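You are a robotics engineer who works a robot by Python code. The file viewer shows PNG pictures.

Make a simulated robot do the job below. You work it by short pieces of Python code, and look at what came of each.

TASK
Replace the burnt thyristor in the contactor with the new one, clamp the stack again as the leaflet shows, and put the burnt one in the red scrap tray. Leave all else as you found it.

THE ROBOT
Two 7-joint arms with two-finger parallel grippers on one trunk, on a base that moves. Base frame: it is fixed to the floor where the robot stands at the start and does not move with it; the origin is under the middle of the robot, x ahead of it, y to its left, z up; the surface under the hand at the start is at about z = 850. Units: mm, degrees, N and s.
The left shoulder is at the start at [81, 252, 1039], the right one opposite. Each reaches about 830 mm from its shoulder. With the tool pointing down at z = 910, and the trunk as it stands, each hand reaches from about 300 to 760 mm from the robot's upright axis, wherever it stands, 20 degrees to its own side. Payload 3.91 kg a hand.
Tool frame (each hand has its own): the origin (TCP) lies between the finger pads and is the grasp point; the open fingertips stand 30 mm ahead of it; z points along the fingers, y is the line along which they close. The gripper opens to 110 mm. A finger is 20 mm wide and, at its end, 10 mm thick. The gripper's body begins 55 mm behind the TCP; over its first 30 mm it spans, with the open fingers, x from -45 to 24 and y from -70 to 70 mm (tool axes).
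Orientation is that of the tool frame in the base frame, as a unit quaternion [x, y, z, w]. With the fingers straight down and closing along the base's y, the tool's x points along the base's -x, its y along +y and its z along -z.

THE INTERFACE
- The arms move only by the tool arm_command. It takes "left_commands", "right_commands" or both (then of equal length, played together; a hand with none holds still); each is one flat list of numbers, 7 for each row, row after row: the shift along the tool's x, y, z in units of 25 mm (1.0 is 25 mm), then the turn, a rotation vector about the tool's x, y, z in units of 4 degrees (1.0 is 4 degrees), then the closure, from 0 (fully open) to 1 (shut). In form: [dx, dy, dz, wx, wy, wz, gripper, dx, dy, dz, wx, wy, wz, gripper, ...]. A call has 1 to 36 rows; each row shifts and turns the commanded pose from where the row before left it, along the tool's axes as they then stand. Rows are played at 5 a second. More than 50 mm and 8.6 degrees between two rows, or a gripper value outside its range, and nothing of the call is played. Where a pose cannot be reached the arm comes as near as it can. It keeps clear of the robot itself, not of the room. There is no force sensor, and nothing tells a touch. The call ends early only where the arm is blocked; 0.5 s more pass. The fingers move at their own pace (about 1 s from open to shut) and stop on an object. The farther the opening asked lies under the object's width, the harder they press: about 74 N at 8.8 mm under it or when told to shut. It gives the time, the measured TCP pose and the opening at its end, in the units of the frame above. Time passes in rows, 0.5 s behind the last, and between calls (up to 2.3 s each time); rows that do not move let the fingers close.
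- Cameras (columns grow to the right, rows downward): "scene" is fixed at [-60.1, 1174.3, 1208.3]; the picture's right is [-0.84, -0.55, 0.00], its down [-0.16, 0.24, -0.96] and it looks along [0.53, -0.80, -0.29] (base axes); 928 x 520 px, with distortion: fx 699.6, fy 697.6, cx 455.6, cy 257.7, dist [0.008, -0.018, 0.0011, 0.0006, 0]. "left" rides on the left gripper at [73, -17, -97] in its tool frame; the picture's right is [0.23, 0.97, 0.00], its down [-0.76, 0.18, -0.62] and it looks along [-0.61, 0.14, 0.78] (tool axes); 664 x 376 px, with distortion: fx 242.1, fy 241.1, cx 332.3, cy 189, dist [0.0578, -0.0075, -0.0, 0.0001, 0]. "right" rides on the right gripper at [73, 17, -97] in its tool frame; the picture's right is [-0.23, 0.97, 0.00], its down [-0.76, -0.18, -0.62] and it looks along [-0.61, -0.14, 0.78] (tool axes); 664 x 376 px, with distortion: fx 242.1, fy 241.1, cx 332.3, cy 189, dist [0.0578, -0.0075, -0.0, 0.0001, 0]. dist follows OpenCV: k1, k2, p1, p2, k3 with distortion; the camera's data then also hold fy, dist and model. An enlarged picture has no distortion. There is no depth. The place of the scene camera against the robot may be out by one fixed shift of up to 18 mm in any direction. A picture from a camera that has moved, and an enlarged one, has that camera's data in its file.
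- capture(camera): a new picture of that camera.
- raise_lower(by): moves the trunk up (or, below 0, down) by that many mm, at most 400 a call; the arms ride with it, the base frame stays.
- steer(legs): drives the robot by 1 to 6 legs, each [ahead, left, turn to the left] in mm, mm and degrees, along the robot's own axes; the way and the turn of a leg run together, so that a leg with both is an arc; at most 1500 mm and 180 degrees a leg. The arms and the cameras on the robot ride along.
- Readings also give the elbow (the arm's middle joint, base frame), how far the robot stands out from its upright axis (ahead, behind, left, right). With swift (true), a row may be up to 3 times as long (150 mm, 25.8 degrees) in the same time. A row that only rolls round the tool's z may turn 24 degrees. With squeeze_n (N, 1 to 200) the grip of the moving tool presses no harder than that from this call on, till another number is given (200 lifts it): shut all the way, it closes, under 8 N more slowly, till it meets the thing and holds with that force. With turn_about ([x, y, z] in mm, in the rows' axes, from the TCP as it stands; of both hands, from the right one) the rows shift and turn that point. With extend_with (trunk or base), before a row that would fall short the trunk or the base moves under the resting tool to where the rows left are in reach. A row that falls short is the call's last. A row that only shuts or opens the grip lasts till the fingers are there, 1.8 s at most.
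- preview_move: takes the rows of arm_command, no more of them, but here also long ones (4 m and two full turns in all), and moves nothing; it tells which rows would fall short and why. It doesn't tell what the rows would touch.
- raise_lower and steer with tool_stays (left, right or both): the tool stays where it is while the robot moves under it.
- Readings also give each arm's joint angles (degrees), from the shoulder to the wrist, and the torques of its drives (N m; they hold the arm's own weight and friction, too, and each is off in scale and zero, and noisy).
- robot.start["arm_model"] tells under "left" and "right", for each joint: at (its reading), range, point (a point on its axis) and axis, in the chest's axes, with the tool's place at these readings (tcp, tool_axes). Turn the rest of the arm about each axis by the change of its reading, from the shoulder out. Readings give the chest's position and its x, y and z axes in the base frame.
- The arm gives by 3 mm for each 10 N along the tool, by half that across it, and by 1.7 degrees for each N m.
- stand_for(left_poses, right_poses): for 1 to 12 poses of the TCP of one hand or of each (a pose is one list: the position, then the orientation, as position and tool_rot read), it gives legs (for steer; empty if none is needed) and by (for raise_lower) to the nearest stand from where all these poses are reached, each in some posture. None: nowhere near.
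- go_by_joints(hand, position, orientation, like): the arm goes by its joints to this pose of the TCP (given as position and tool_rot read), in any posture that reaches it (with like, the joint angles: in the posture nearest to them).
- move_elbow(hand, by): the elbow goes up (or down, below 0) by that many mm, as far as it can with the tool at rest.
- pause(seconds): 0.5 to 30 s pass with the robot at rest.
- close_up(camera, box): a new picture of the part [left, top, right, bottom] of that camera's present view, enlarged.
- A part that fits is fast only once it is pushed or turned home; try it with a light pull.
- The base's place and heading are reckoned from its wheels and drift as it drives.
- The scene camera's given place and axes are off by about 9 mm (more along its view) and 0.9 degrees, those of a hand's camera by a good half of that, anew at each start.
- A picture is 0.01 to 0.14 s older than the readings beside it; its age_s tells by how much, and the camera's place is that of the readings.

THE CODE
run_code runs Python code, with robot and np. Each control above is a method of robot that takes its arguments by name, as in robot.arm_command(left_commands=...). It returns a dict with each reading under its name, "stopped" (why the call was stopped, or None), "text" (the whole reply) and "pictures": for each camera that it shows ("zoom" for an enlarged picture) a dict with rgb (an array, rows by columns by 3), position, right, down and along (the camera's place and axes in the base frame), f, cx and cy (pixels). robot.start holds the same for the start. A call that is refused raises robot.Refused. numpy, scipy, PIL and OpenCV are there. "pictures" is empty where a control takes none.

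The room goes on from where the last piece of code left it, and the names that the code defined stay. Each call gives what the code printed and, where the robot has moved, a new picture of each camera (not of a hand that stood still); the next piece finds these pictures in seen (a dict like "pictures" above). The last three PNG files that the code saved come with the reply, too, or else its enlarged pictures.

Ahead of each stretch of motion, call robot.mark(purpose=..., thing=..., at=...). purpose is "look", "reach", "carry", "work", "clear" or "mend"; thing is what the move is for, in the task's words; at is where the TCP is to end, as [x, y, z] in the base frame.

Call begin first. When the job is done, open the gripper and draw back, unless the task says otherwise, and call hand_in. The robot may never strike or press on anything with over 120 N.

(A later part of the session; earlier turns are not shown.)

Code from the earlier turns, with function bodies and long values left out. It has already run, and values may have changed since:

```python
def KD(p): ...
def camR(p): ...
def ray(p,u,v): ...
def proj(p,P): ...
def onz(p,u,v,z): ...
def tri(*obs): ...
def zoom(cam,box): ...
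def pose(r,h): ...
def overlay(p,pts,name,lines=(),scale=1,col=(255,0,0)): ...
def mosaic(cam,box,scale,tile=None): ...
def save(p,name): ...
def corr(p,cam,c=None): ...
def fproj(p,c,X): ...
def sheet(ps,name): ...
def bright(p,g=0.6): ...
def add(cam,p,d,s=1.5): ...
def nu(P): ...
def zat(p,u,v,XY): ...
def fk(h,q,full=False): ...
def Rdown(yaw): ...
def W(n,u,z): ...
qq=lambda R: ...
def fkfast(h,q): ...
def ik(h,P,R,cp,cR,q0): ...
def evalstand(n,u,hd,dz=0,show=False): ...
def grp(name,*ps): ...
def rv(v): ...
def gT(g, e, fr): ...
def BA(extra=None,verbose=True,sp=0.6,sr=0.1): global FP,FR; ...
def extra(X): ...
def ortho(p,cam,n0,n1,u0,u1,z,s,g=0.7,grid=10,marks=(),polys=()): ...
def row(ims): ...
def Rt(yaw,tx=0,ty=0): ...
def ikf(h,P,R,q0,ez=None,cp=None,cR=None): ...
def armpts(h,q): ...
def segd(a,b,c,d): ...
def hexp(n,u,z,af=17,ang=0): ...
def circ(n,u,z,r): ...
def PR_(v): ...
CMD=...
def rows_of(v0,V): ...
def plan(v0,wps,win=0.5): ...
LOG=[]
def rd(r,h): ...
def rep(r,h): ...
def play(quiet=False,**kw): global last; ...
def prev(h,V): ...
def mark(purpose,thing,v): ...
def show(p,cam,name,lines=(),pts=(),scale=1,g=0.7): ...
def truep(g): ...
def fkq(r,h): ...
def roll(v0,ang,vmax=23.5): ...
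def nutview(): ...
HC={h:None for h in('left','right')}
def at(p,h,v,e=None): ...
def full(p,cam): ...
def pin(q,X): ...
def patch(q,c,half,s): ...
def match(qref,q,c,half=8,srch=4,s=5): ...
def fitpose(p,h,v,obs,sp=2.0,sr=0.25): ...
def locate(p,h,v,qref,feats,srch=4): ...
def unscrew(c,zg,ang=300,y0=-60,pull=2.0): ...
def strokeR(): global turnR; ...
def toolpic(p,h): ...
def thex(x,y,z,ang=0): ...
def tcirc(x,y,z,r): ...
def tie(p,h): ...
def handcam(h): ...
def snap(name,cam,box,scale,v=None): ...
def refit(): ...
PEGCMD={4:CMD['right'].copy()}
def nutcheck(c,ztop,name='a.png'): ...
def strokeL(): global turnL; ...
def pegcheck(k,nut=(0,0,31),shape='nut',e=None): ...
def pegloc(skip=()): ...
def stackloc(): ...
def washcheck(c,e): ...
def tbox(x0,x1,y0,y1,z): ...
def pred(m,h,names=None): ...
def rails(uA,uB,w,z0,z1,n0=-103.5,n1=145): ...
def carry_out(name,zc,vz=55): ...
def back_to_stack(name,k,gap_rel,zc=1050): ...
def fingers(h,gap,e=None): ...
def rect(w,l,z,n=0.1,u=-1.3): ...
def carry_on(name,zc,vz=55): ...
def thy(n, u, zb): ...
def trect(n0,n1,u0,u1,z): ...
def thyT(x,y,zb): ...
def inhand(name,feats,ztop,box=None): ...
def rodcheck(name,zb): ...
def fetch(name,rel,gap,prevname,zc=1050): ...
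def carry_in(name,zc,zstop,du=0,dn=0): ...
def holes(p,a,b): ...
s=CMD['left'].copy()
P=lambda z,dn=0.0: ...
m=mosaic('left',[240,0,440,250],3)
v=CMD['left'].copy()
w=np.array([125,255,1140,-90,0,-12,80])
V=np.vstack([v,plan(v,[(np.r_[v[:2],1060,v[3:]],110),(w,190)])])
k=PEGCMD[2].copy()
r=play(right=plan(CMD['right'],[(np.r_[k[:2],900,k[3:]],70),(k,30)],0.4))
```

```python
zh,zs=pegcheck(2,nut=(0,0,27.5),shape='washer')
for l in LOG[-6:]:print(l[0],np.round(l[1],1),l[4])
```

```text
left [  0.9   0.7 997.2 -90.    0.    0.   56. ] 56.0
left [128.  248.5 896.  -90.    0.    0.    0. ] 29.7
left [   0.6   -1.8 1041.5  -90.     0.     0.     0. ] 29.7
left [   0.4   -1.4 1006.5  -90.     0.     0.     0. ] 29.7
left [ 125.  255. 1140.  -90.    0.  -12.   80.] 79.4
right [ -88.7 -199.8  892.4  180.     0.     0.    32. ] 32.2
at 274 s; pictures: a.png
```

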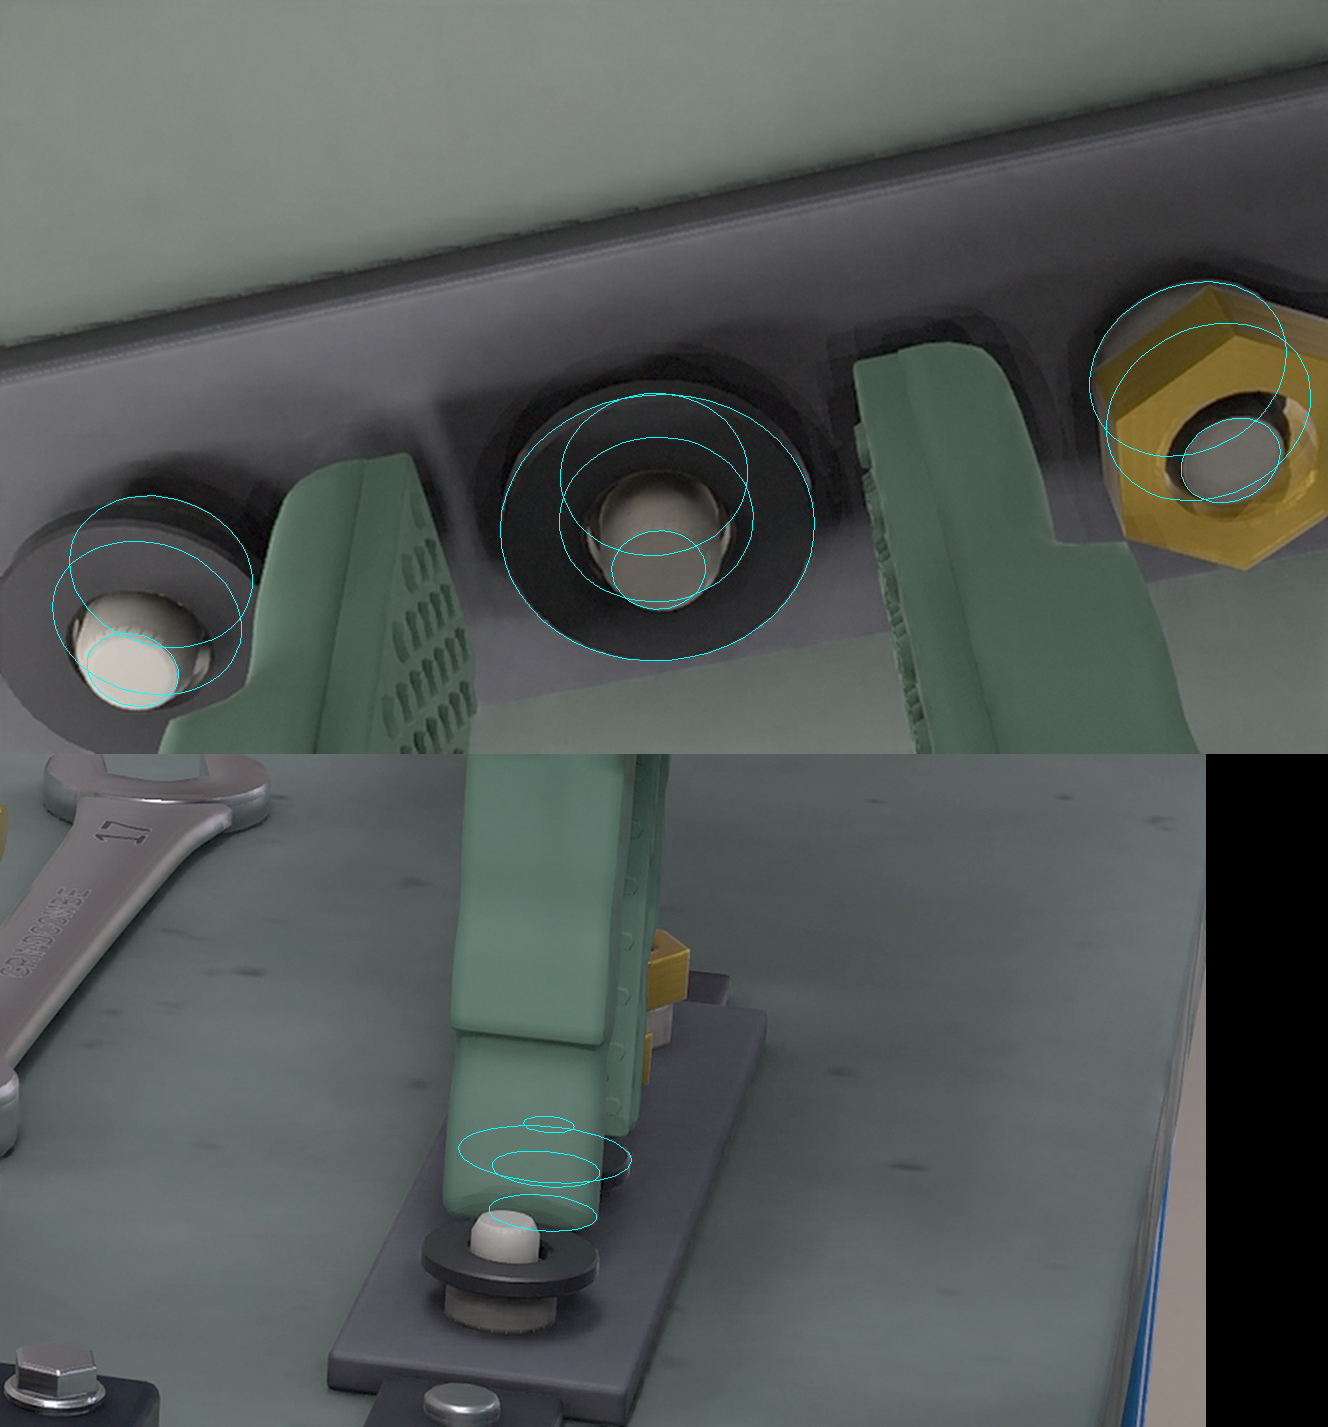

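```python
v=CMD['right'].copy();v[2]=892.8;v1=v.copy();v1[6]=0
r=play(right=[v,v1],squeeze_n=40)
if 20<r['right_finger_gap']<25:
    tgt=[0.4,-51.7,1039,180,0,0,0]
    mark('carry','washer',[0.4,-51.7,1018])
    V=plan(CMD['right'],[([-88.7,-199.8,912,180,0,0,0],50),([-80,-185,1000,180,0,0,0],170),([-55,-140,1052,180,0,0,0],170),([0.4,-51.7,1052,180,0,0,0],150),(tgt,40)])
    r=play(right=V)
    e=stackloc()
    zh=zoom('right',[290,105,390,190]);zs=zoom('scene',[480,190,570,255])
    qh=at(zh,'right',CMD['right'],e);t,Rc=HC['right'];R_=np.array([qh['right'],qh['down'],qh['along']]).T@Rc;P_=qh['position']-R_@t
    L=[circ(0.15,-51.4,1003.3,3.8),circ(0.15,-51.4,988.5,5),P_+tcirc(0,0,27.5,12)@R_.T,P_+tcirc(0,0,27.5,5.5)@R_.T]
    sheet([overlay(bright(qh,0.5),[],None,lines=L,scale=1.5),overlay(bright(full(zs,'scene')),[],None,lines=L,scale=1.2)],'a.png')
```

```text
t=274.5 right cmd [ -88.7 -199.8  892.8  180.     0.     0.     0. ] err [-0.16  0.64 -0.7  -0.01 -0.11 -0.08] gap 23.1 
    q [131.2, 35.7, -88.1, 134.5, 98.7, -90.2, -81.1] tau [11.63, -1.09, 8.86, -3.24, -0.08, -0.08, -0.09] chest z 1049.0
t=277.8 right cmd [   0.4  -51.7 1039.   180.     0.     0.     0. ] err [-0.51 -0.75 -0.2  -0.02 -0.23 -0.08] gap 23.1 
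    q [144.5, 7.2, -81.4, 90.4, 111.0, -100.4, -93.4] tau [13.5, 1.73, 9.75, -4.38, -0.08, -0.08, -0.07] chest z 1049.0
hand err [-1.07 -1.38 -1.45  0.22 -0.32 -0.19] 2.1 11 true [  -0.67  -53.08 1037.55]
at 278 s; pictures: scene, right, a.png
```

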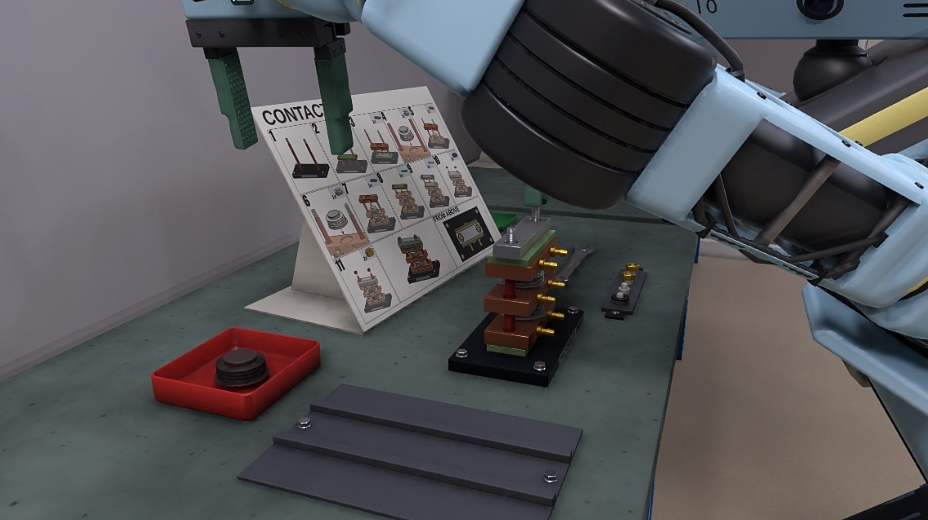

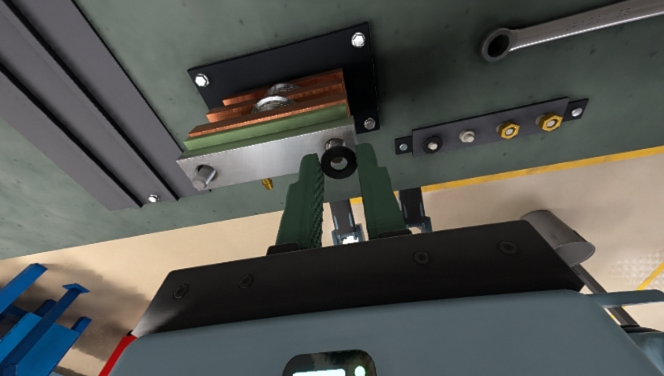

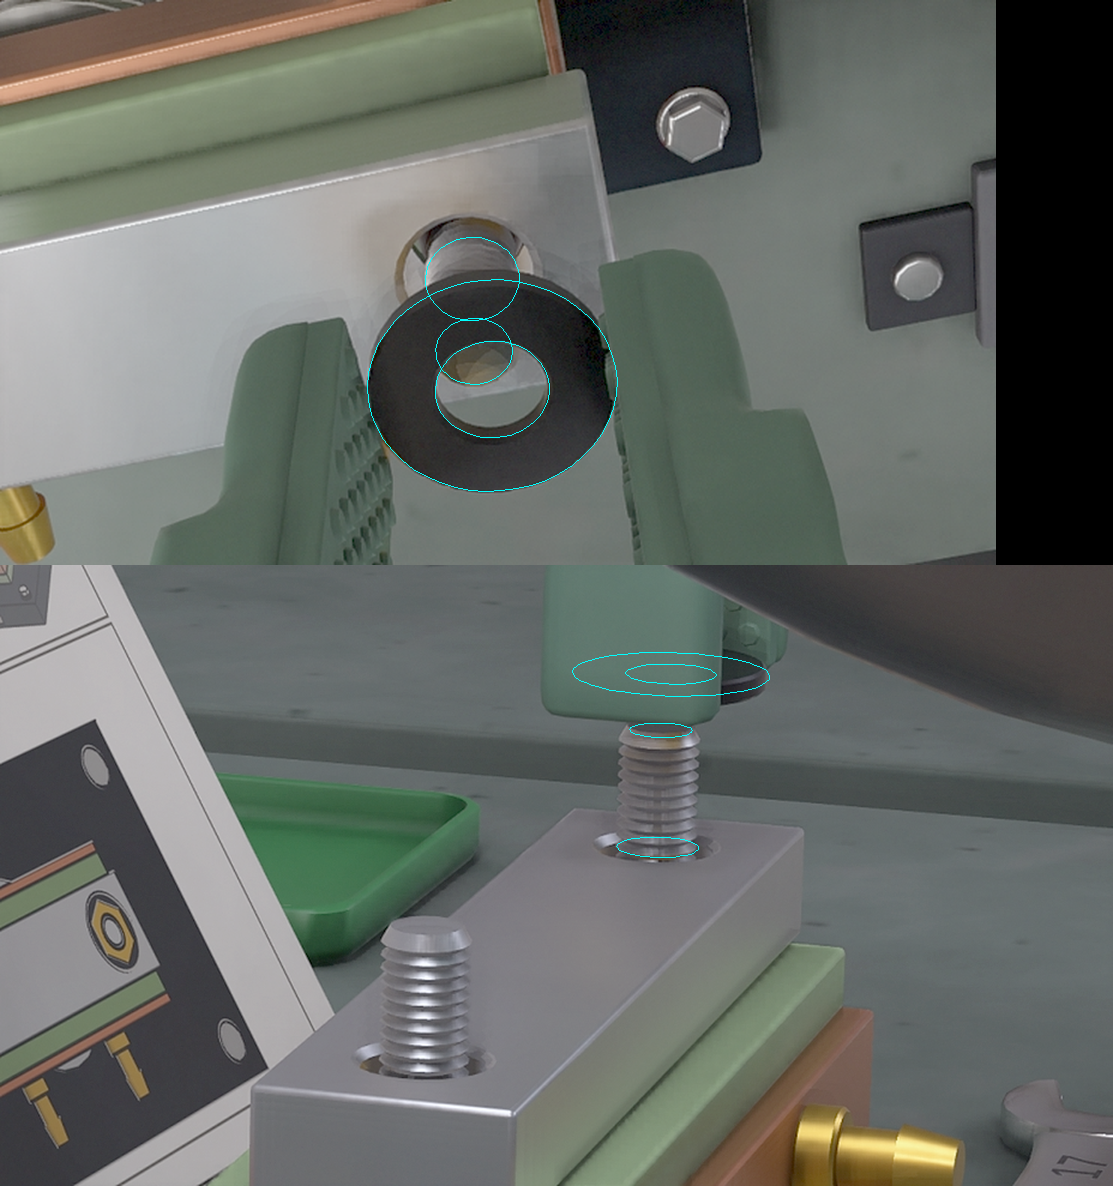

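```python
def heldcheck(c,e,shape='washer',zb=27.5,sbox=[480,190,570,255],hbox=[290,105,390,190]):
    zh=zoom('right',hbox);zs=zoom('scene',sbox)
    qh=at(zh,'right',CMD['right'],e);t,Rc=HC['right'];R_=np.array([qh['right'],qh['down'],qh['along']]).T@Rc;P_=qh['position']-R_@t
    L=[circ(*c,1003.3,3.8),circ(*c,988.5,5)]
    L+=[P_+tcirc(0,0,zb,12)@R_.T,P_+tcirc(0,0,zb,5.5)@R_.T] if shape=='washer' else [P_+thex(0,0,zb)@R_.T,P_+tcirc(0,0,zb,5)@R_.T]
    sheet([overlay(bright(qh,0.5),[],None,lines=L,scale=1.5),overlay(bright(full(zs,'scene')),[],None,lines=L,scale=1.2)],'a.png')
RR=(0.15,-51.4);RL=(0.05,48.85)
r=play(right=plan(CMD['right'],[([1.0,-50.3,1034.6,180,0,0,0],15)],win=0.3))
e=stackloc();heldcheck(RR,e)
```

```text
t=279.0 right cmd [   1.   -50.3 1034.6  180.     0.     0.     0. ] err [-1.05 -0.93 -0.1  -0.01 -0.11 -0.08] gap 23.1 
    q [144.1, 7.1, -81.7, 90.5, 110.6, -100.1, -93.3] tau [13.74, 1.13, 10.2, -4.54, -0.09, -0.05, -0.08] chest z 1049.0
hand err [-1.04 -1.43 -1.77  0.19 -0.3  -0.18] 2.3 11 true [  -0.04  -51.73 1032.83]
at 279 s; pictures: scene, right, a.png
```

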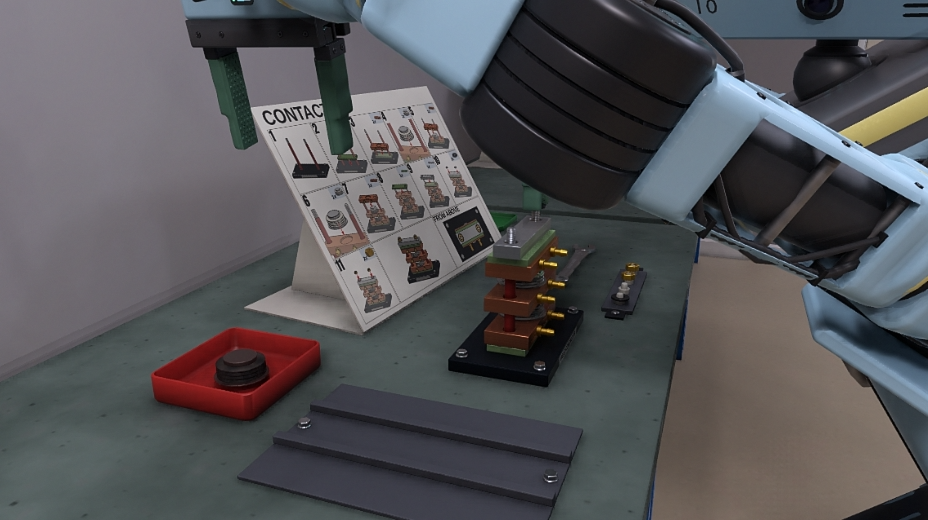

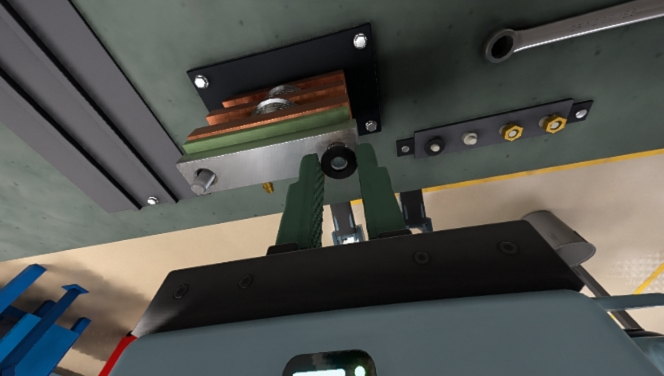

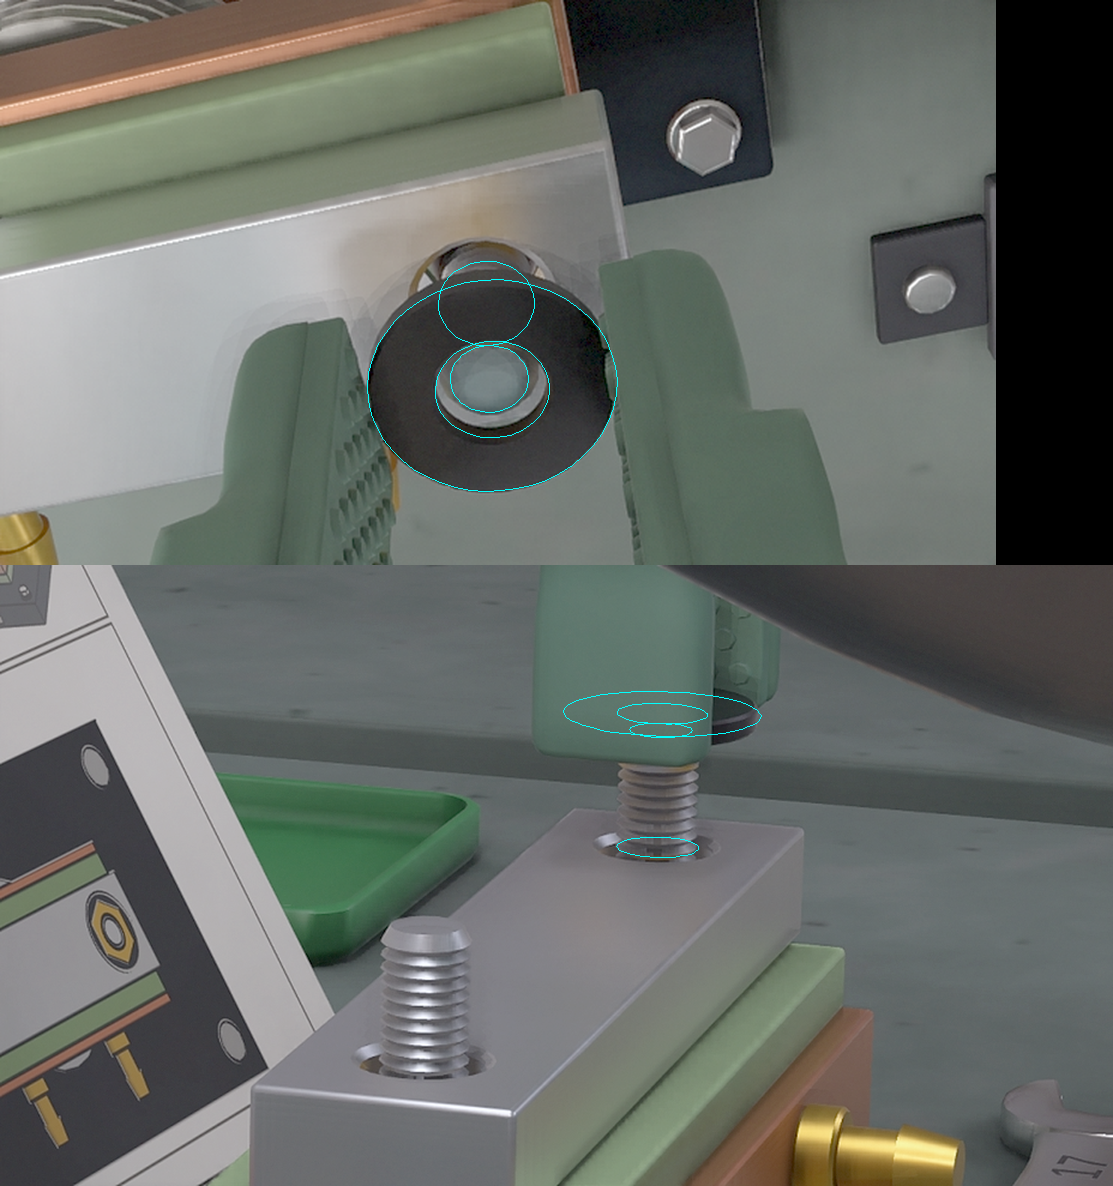

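```python
r=play(right=plan(CMD['right'],[([1.1,-50.1,1020.2,180,0,0,0],20)],win=0.3))
heldcheck(RR,e)
v=CMD['right'].copy();v[6]=32
mark('clear','washer',[1.1,-50.1,1045])
r=play(right=[v],quiet=True)
mark('reach','washer',[-89.4,-158.2,892.8])
V=plan(CMD['right'],[([1.1,-50.1,1048,180,0,0,32],80),([-55,-125,1048,180,0,0,32],170),([-85,-156,990,180,0,0,32],170),([-89.4,-158.2,915,180,0,0,32],150),([-89.4,-158.2,892.8,180,0,0,32],45)])
r=play(right=V)
import shutil;shutil.copy('a.png','b.png')
e1=pegloc(skip=(1,2));zh,zs=pegcheck(1,nut=(0,0,27.5),shape='washer')
```

```text
t=280.5 right cmd [   1.1  -50.1 1020.2  180.     0.     0.     0. ] err [ 0.42 -1.47  0.2  -0.01 -0.11 -0.08] gap 23.1 
    q [142.8, 7.3, -82.3, 91.7, 109.4, -99.1, -92.8] tau [14.03, 1.73, 9.92, -4.32, -0.13, -0.01, -0.03] chest z 1049.0
t=284.4 right cmd [ -89.4 -158.2  892.8  180.     0.     0.    32. ] err [-0.87 -0.33  1.1  -0.01 -0.11 -0.08] gap 31.3 
    q [131.9, 27.5, -89.3, 130.4, 98.5, -88.7, -77.2] tau [11.91, -1.13, 9.19, -3.35, -0.09, -0.01, -0.03] chest z 1051.0
hand err [-1.22 -1.36 -1.63 -0.05 -0.01 -0.17] 1.3732363187877286 3
at 284 s; pictures: scene, right, b.png, a.png
```

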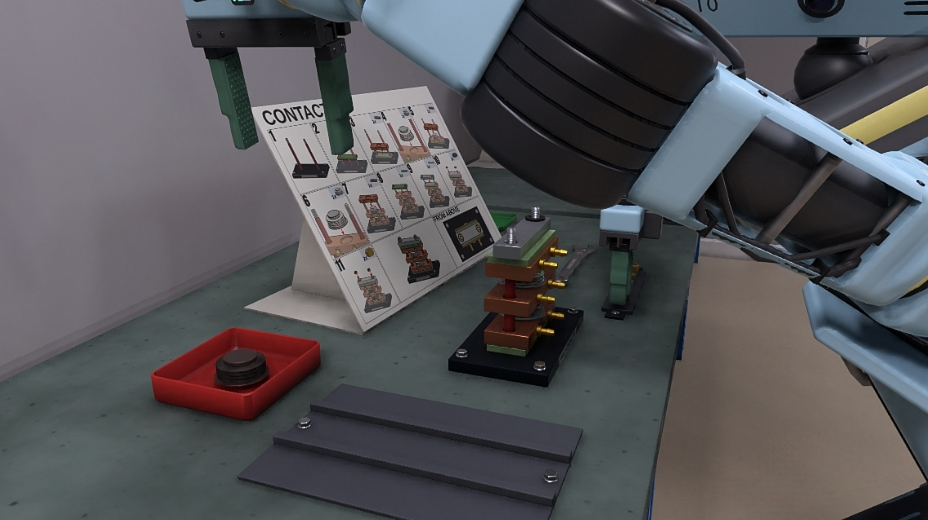

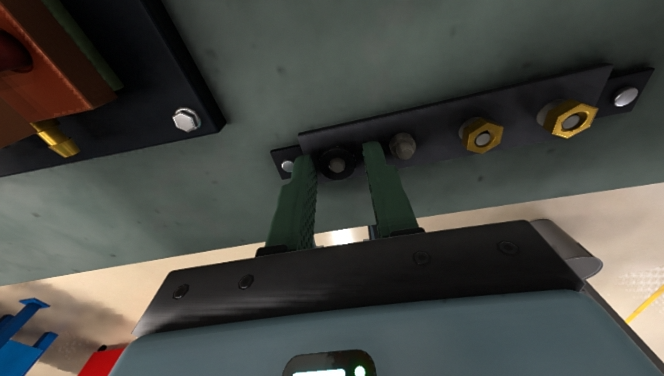

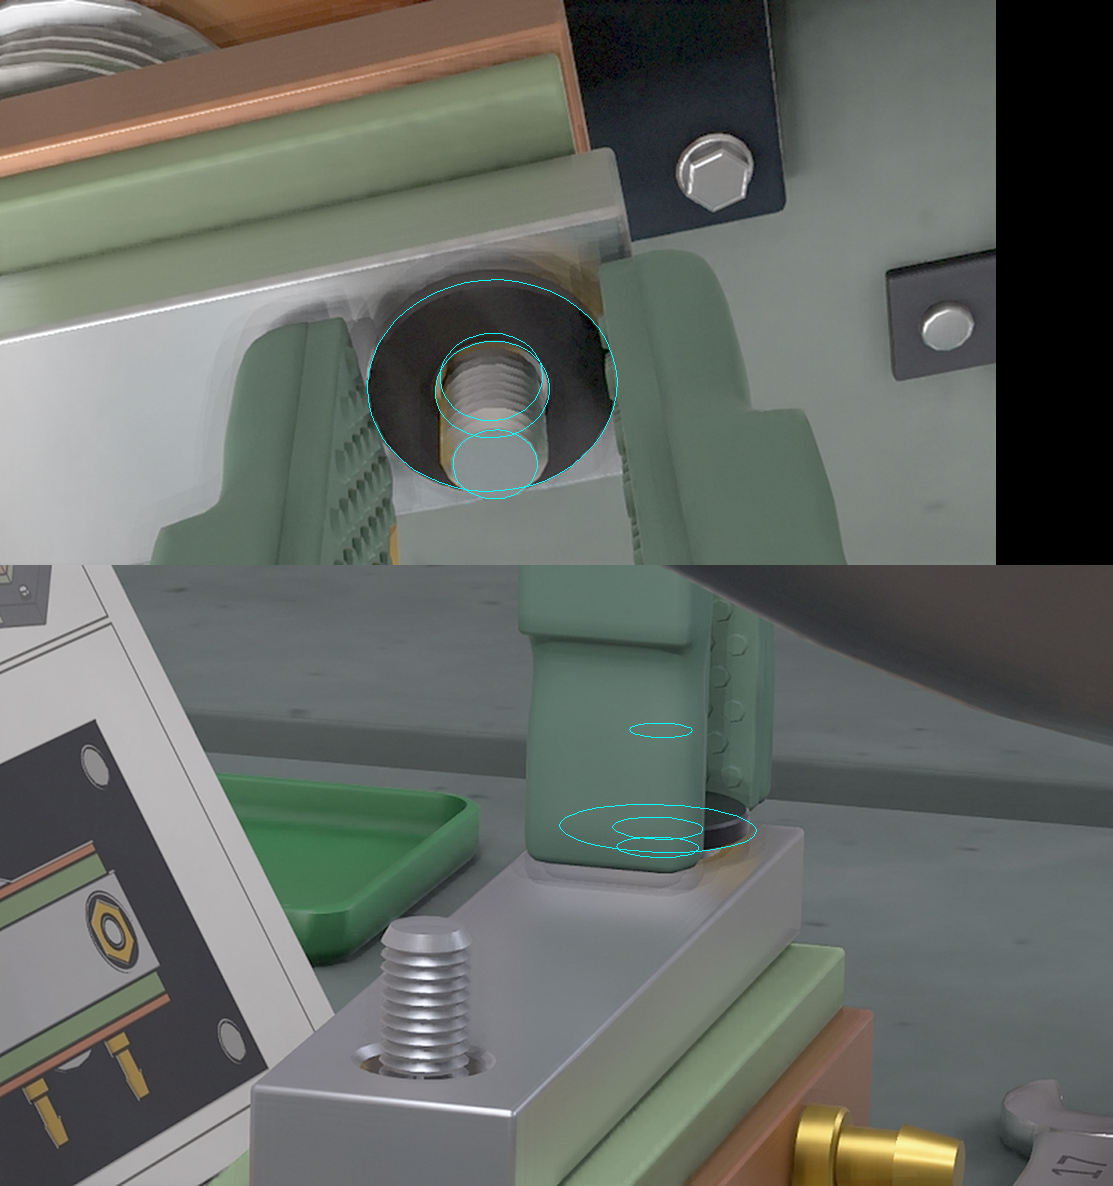

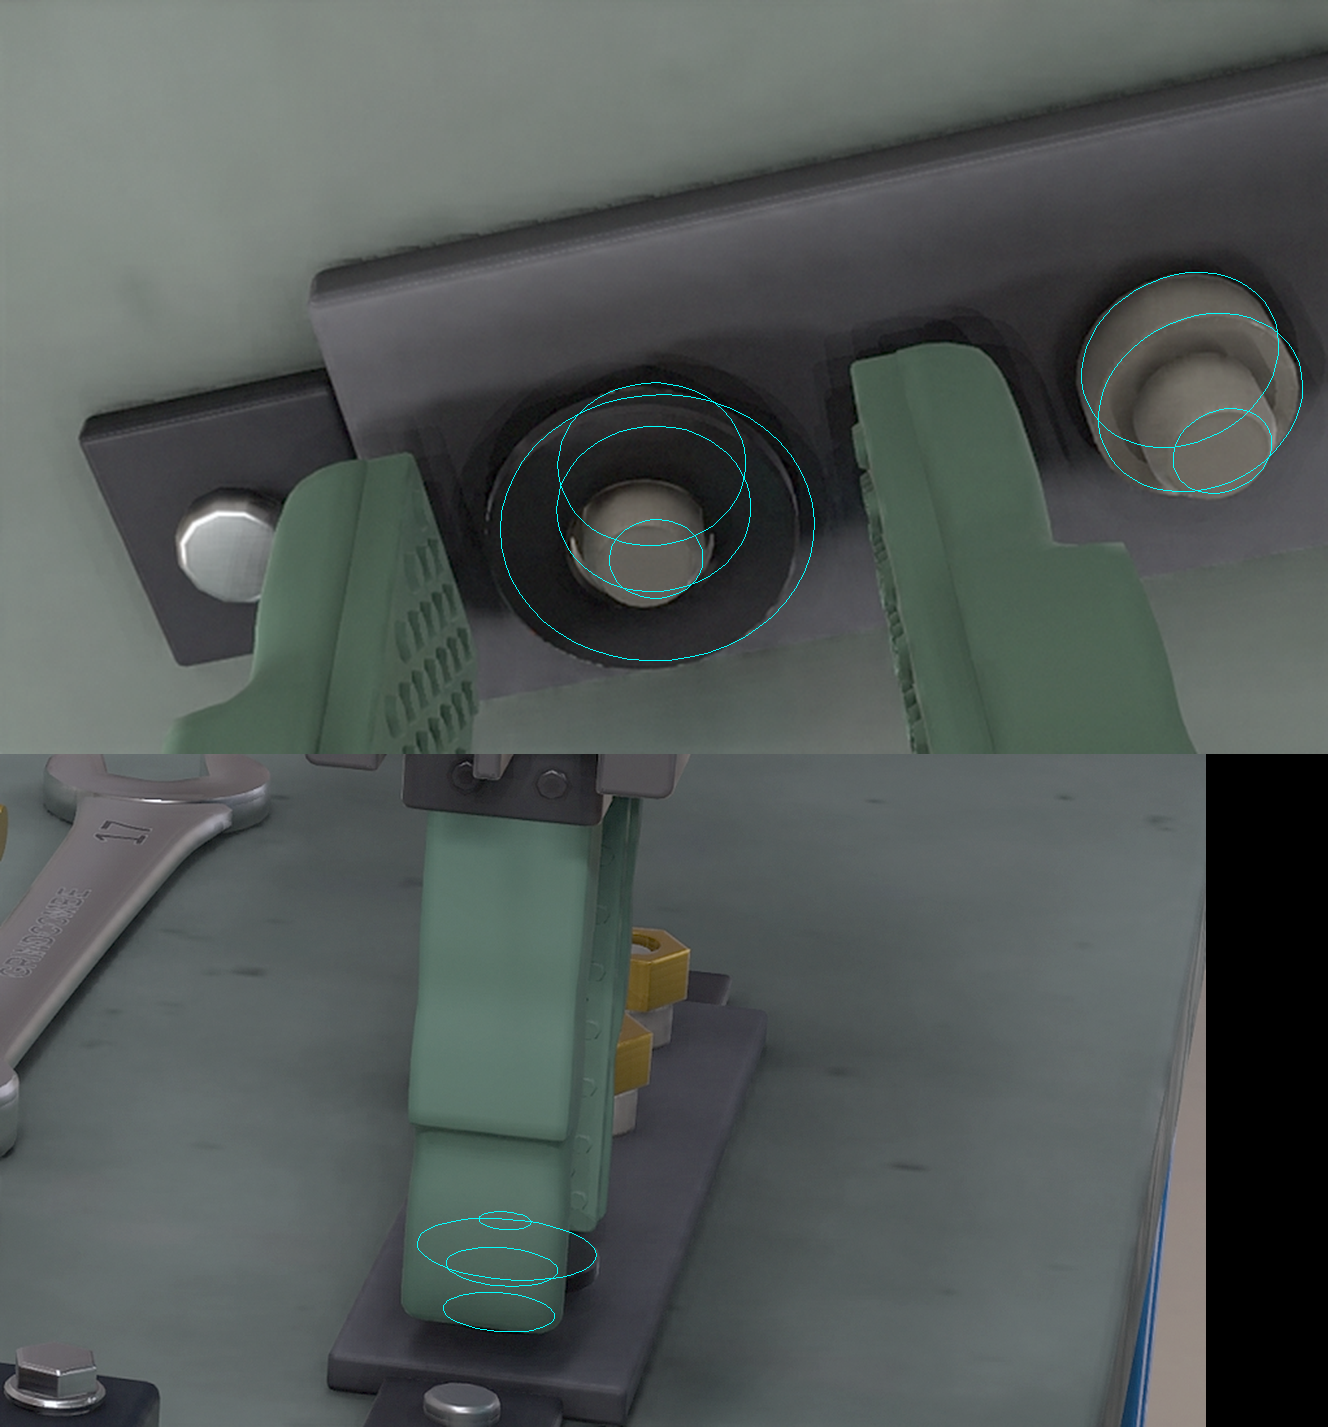

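```python
v=np.array([-89.4,-157.2,893.2,180,0,0,32]);v1=v.copy();v1[6]=0
r=play(right=[v,v1],squeeze_n=40)
if 20<r['right_finger_gap']<25:
    mark('carry','washer',[0.6,49.8,1019.5])
    V=plan(CMD['right'],[([-89.4,-157.2,912,180,0,0,0],50),([-85,-153,1000,180,0,0,0],170),([-60,-110,1054,180,0,0,0],170),([0.6,49.8,1052,180,0,0,0],170),([0.6,49.8,1036,180,0,0,0],35)])
    r=play(right=V)
    e=stackloc();heldcheck(RL,e,sbox=[465,200,555,265])
```

```text
t=285.5 right cmd [ -89.4 -157.2  893.2  180.     0.     0.     0. ] err [-0.18 -0.97  0.9  -0.13 -0.1  -0.08] gap 22.1 
    q [132.0, 27.2, -89.2, 130.1, 98.7, -88.8, -77.2] tau [12.04, -0.71, 9.43, -3.28, -0.12, -0.09, -0.07] chest z 1051.0
t=289.8 right cmd [   0.6   49.8 1036.   180.     0.     0.     0. ] err [ 1.18 -0.23  0.5  -0.13 -0.1  -0.08] gap 22.1 
    q [154.0, -10.6, -93.6, 69.8, 121.1, -92.0, -100.1] tau [13.01, 5.07, 8.43, -5.72, -0.12, 0.02, -0.06] chest z 1049.8
hand err [ 0.49 -1.57  0.12  0.13 -0.26 -0.22] 3.4 6 true [   1.09   48.23 1036.12]
at 290 s; pictures: scene, right, a.png
```

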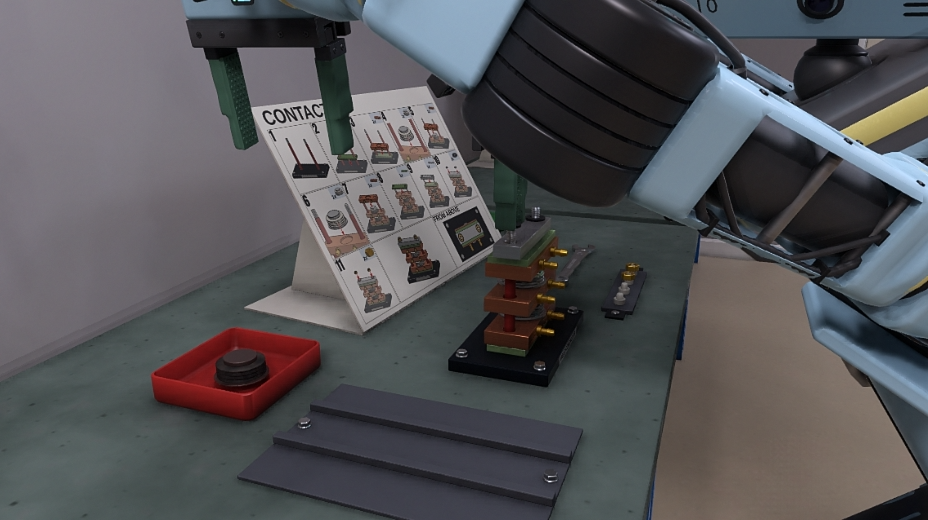

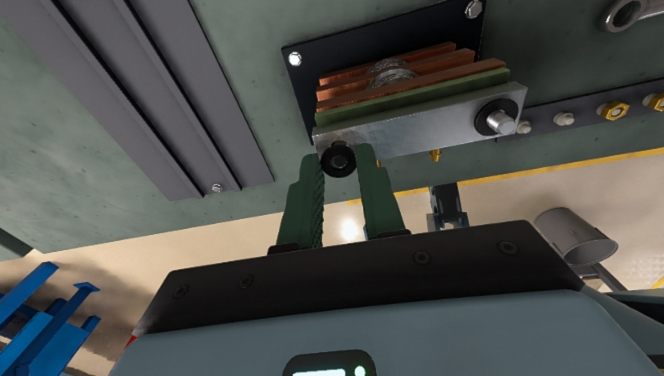

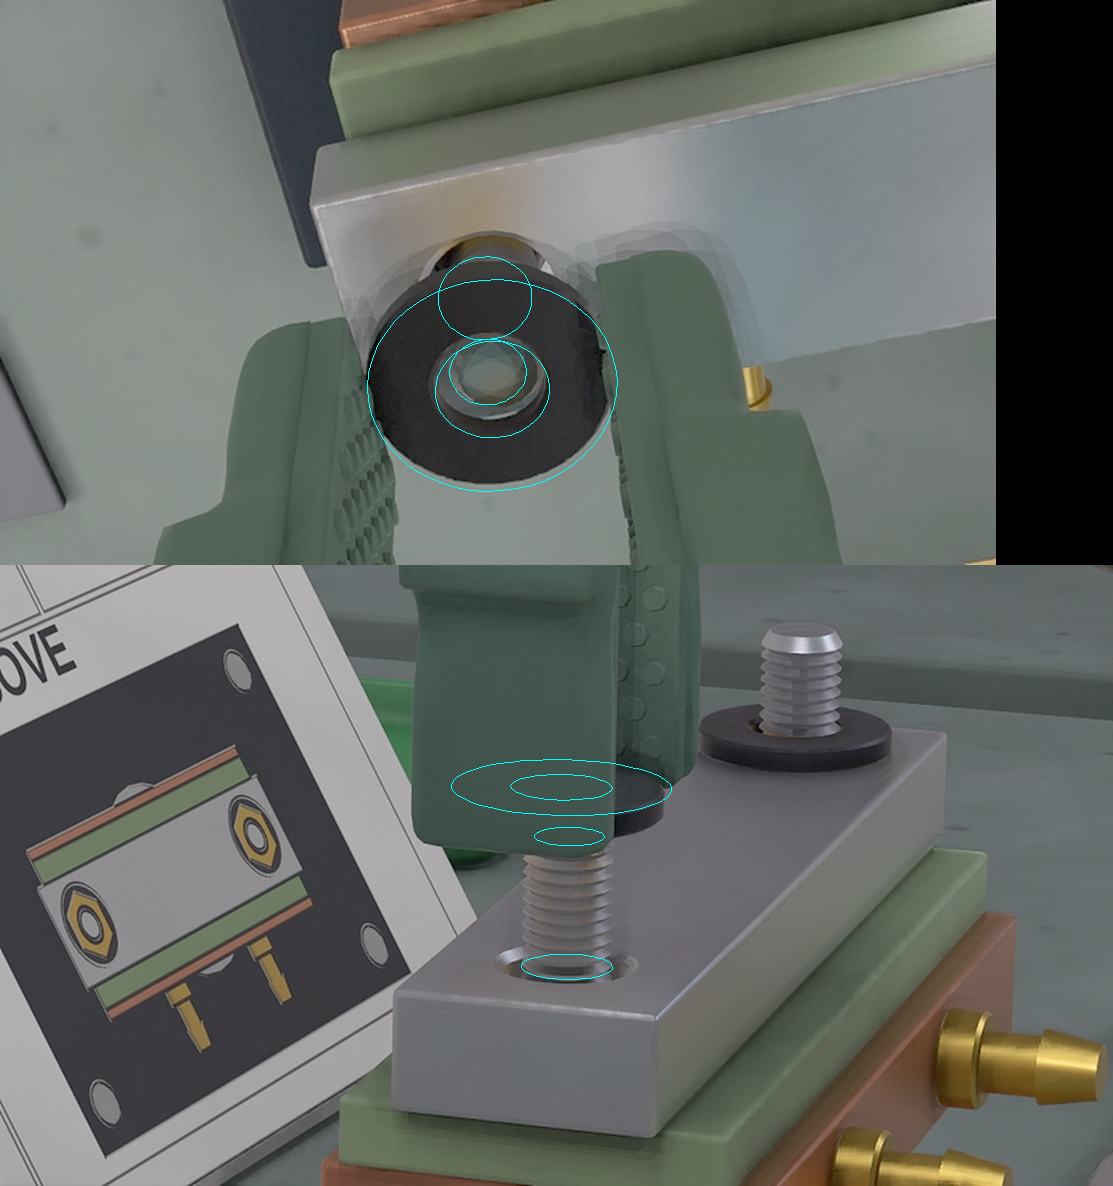

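```python
r=play(right=plan(CMD['right'],[([-0.8,50.1,1035,180,0,0,0],8),([-0.8,50.1,1020.0,180,0,0,0],18)],win=0.3))
e=stackloc();heldcheck(RL,e,sbox=[465,200,555,265])
```

```text
t=291.3 right cmd [  -0.8   50.1 1020.   180.     0.     0.     0. ] err [ 0.14 -1.43 -0.7  -0.01 -0.11 -0.08] gap 22.1 
    q [153.4, -10.2, -95.1, 72.1, 120.9, -89.7, -99.1] tau [13.02, 4.81, 8.68, -5.7, -0.1, -0.03, -0.03] chest z 1049.6
hand err [-0.2  -1.89  0.55  0.13 -0.33 -0.22] 3.6 6 true [  -1.     48.21 1020.55]
at 291 s; pictures: scene, right, a.png
```

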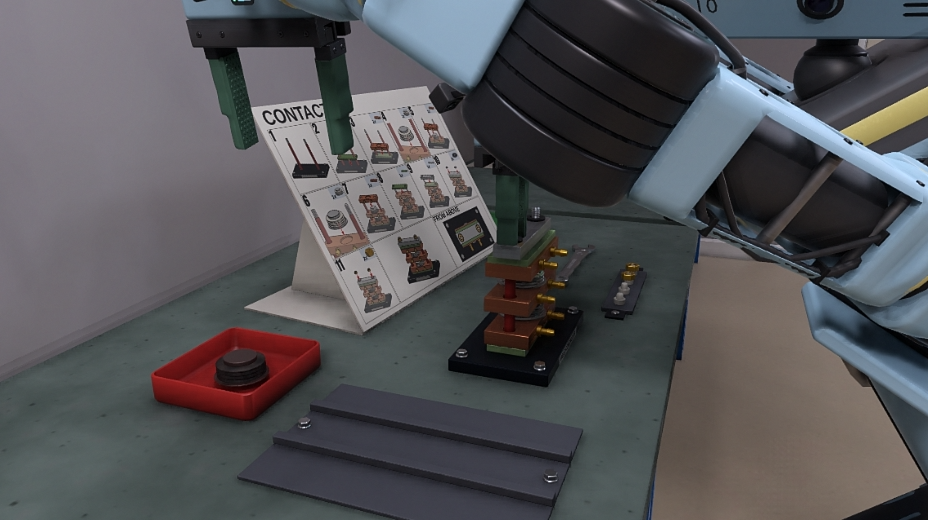

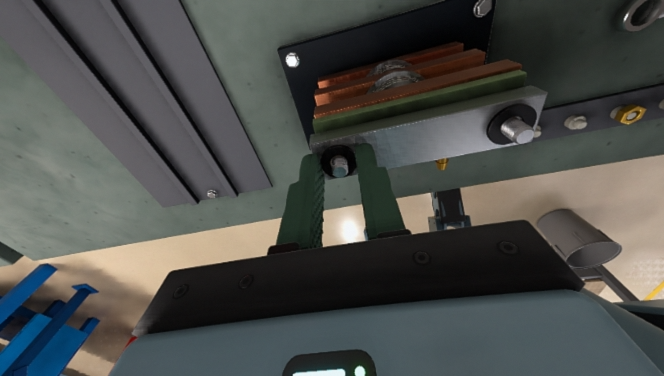

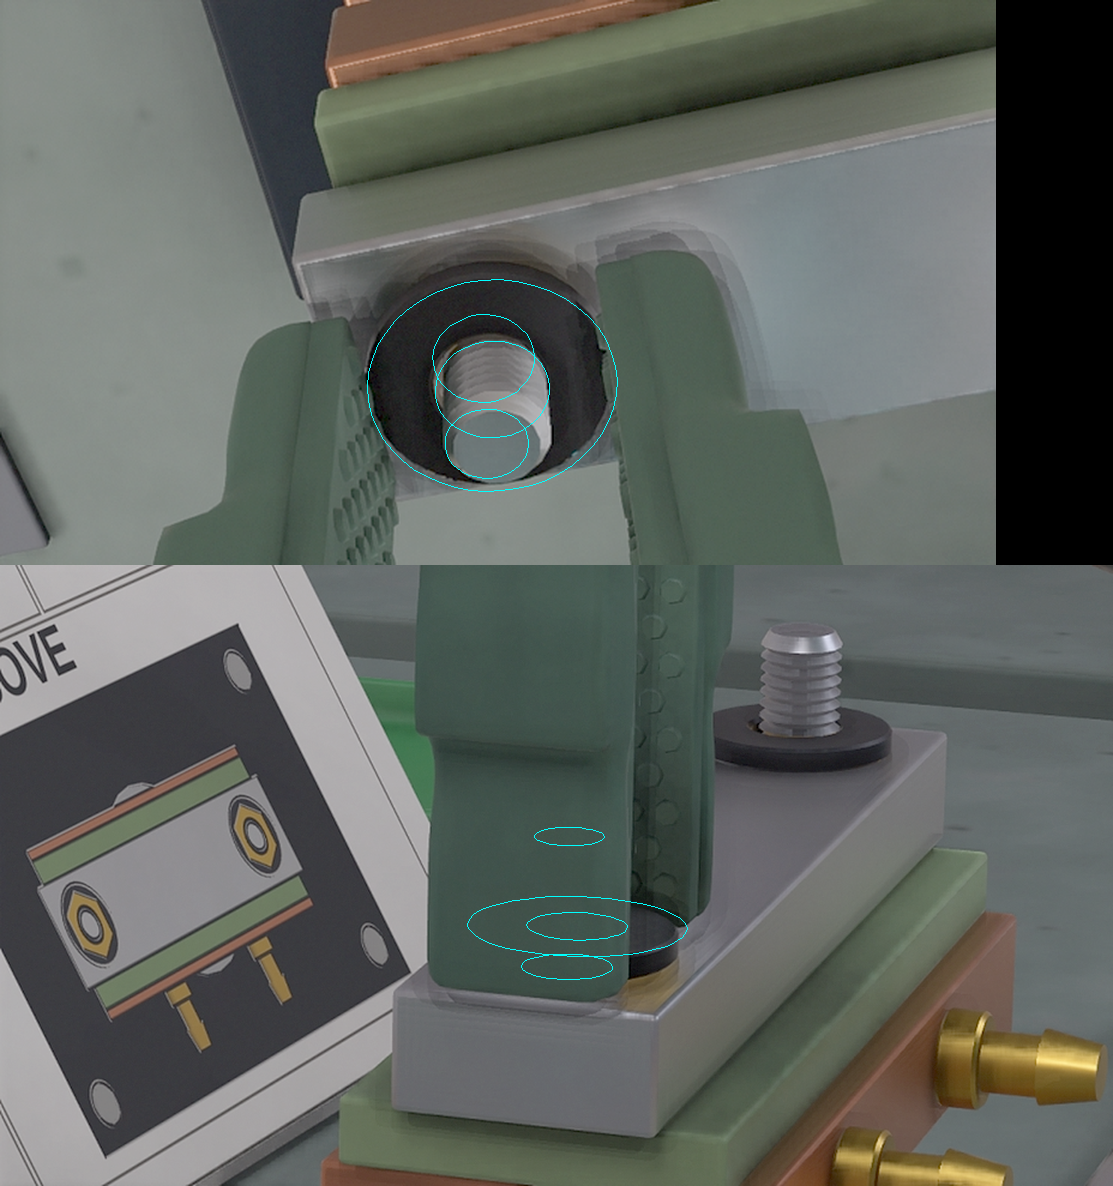

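```python
v=CMD['right'].copy();v[2]=1019.4;v[6]=30
mark('clear','washer',[-0.8,50.1,1048])
r=play(right=[v],quiet=True)
mark('reach','nut',[-87.9,-284.6,894.2])
V=plan(CMD['right'],[([-0.8,50.1,1050,180,0,0,30],80),([-55,-110,1052,180,0,0,28],200),([-85,-260,990,180,0,0,27],200),([-87.9,-284.6,920,180,0,0,27],150),([-87.9,-284.6,894.2,180,0,0,27],45)])
r=play(right=V,squeeze_n=200)
lf=zoom('scene',[340,195,510,325]);save(bright(lf,0.9),'b.png')
e1=pegloc(skip=(4,));zh,zs=pegcheck(4,nut=(0,0,23.2),shape='nut')
```

```text
t=296.2 right cmd [ -87.9 -284.6  894.2  180.     0.     0.    27. ] err [ 0.11 -0.13  0.   -0.1   0.13 -0.19] gap 27.3 
    q [139.4, 53.3, -96.8, 139.5, 100.7, -86.9, -94.6] tau [9.68, -1.6, 8.44, -3.39, -0.06, 0.02, -0.05] chest z 1050.2
hand err [ 0.96  1.01 -0.1  -0.17 -0.02 -0.07] 0.9076611218780422 5
at 296 s; pictures: scene, right, b.png, a.png
```

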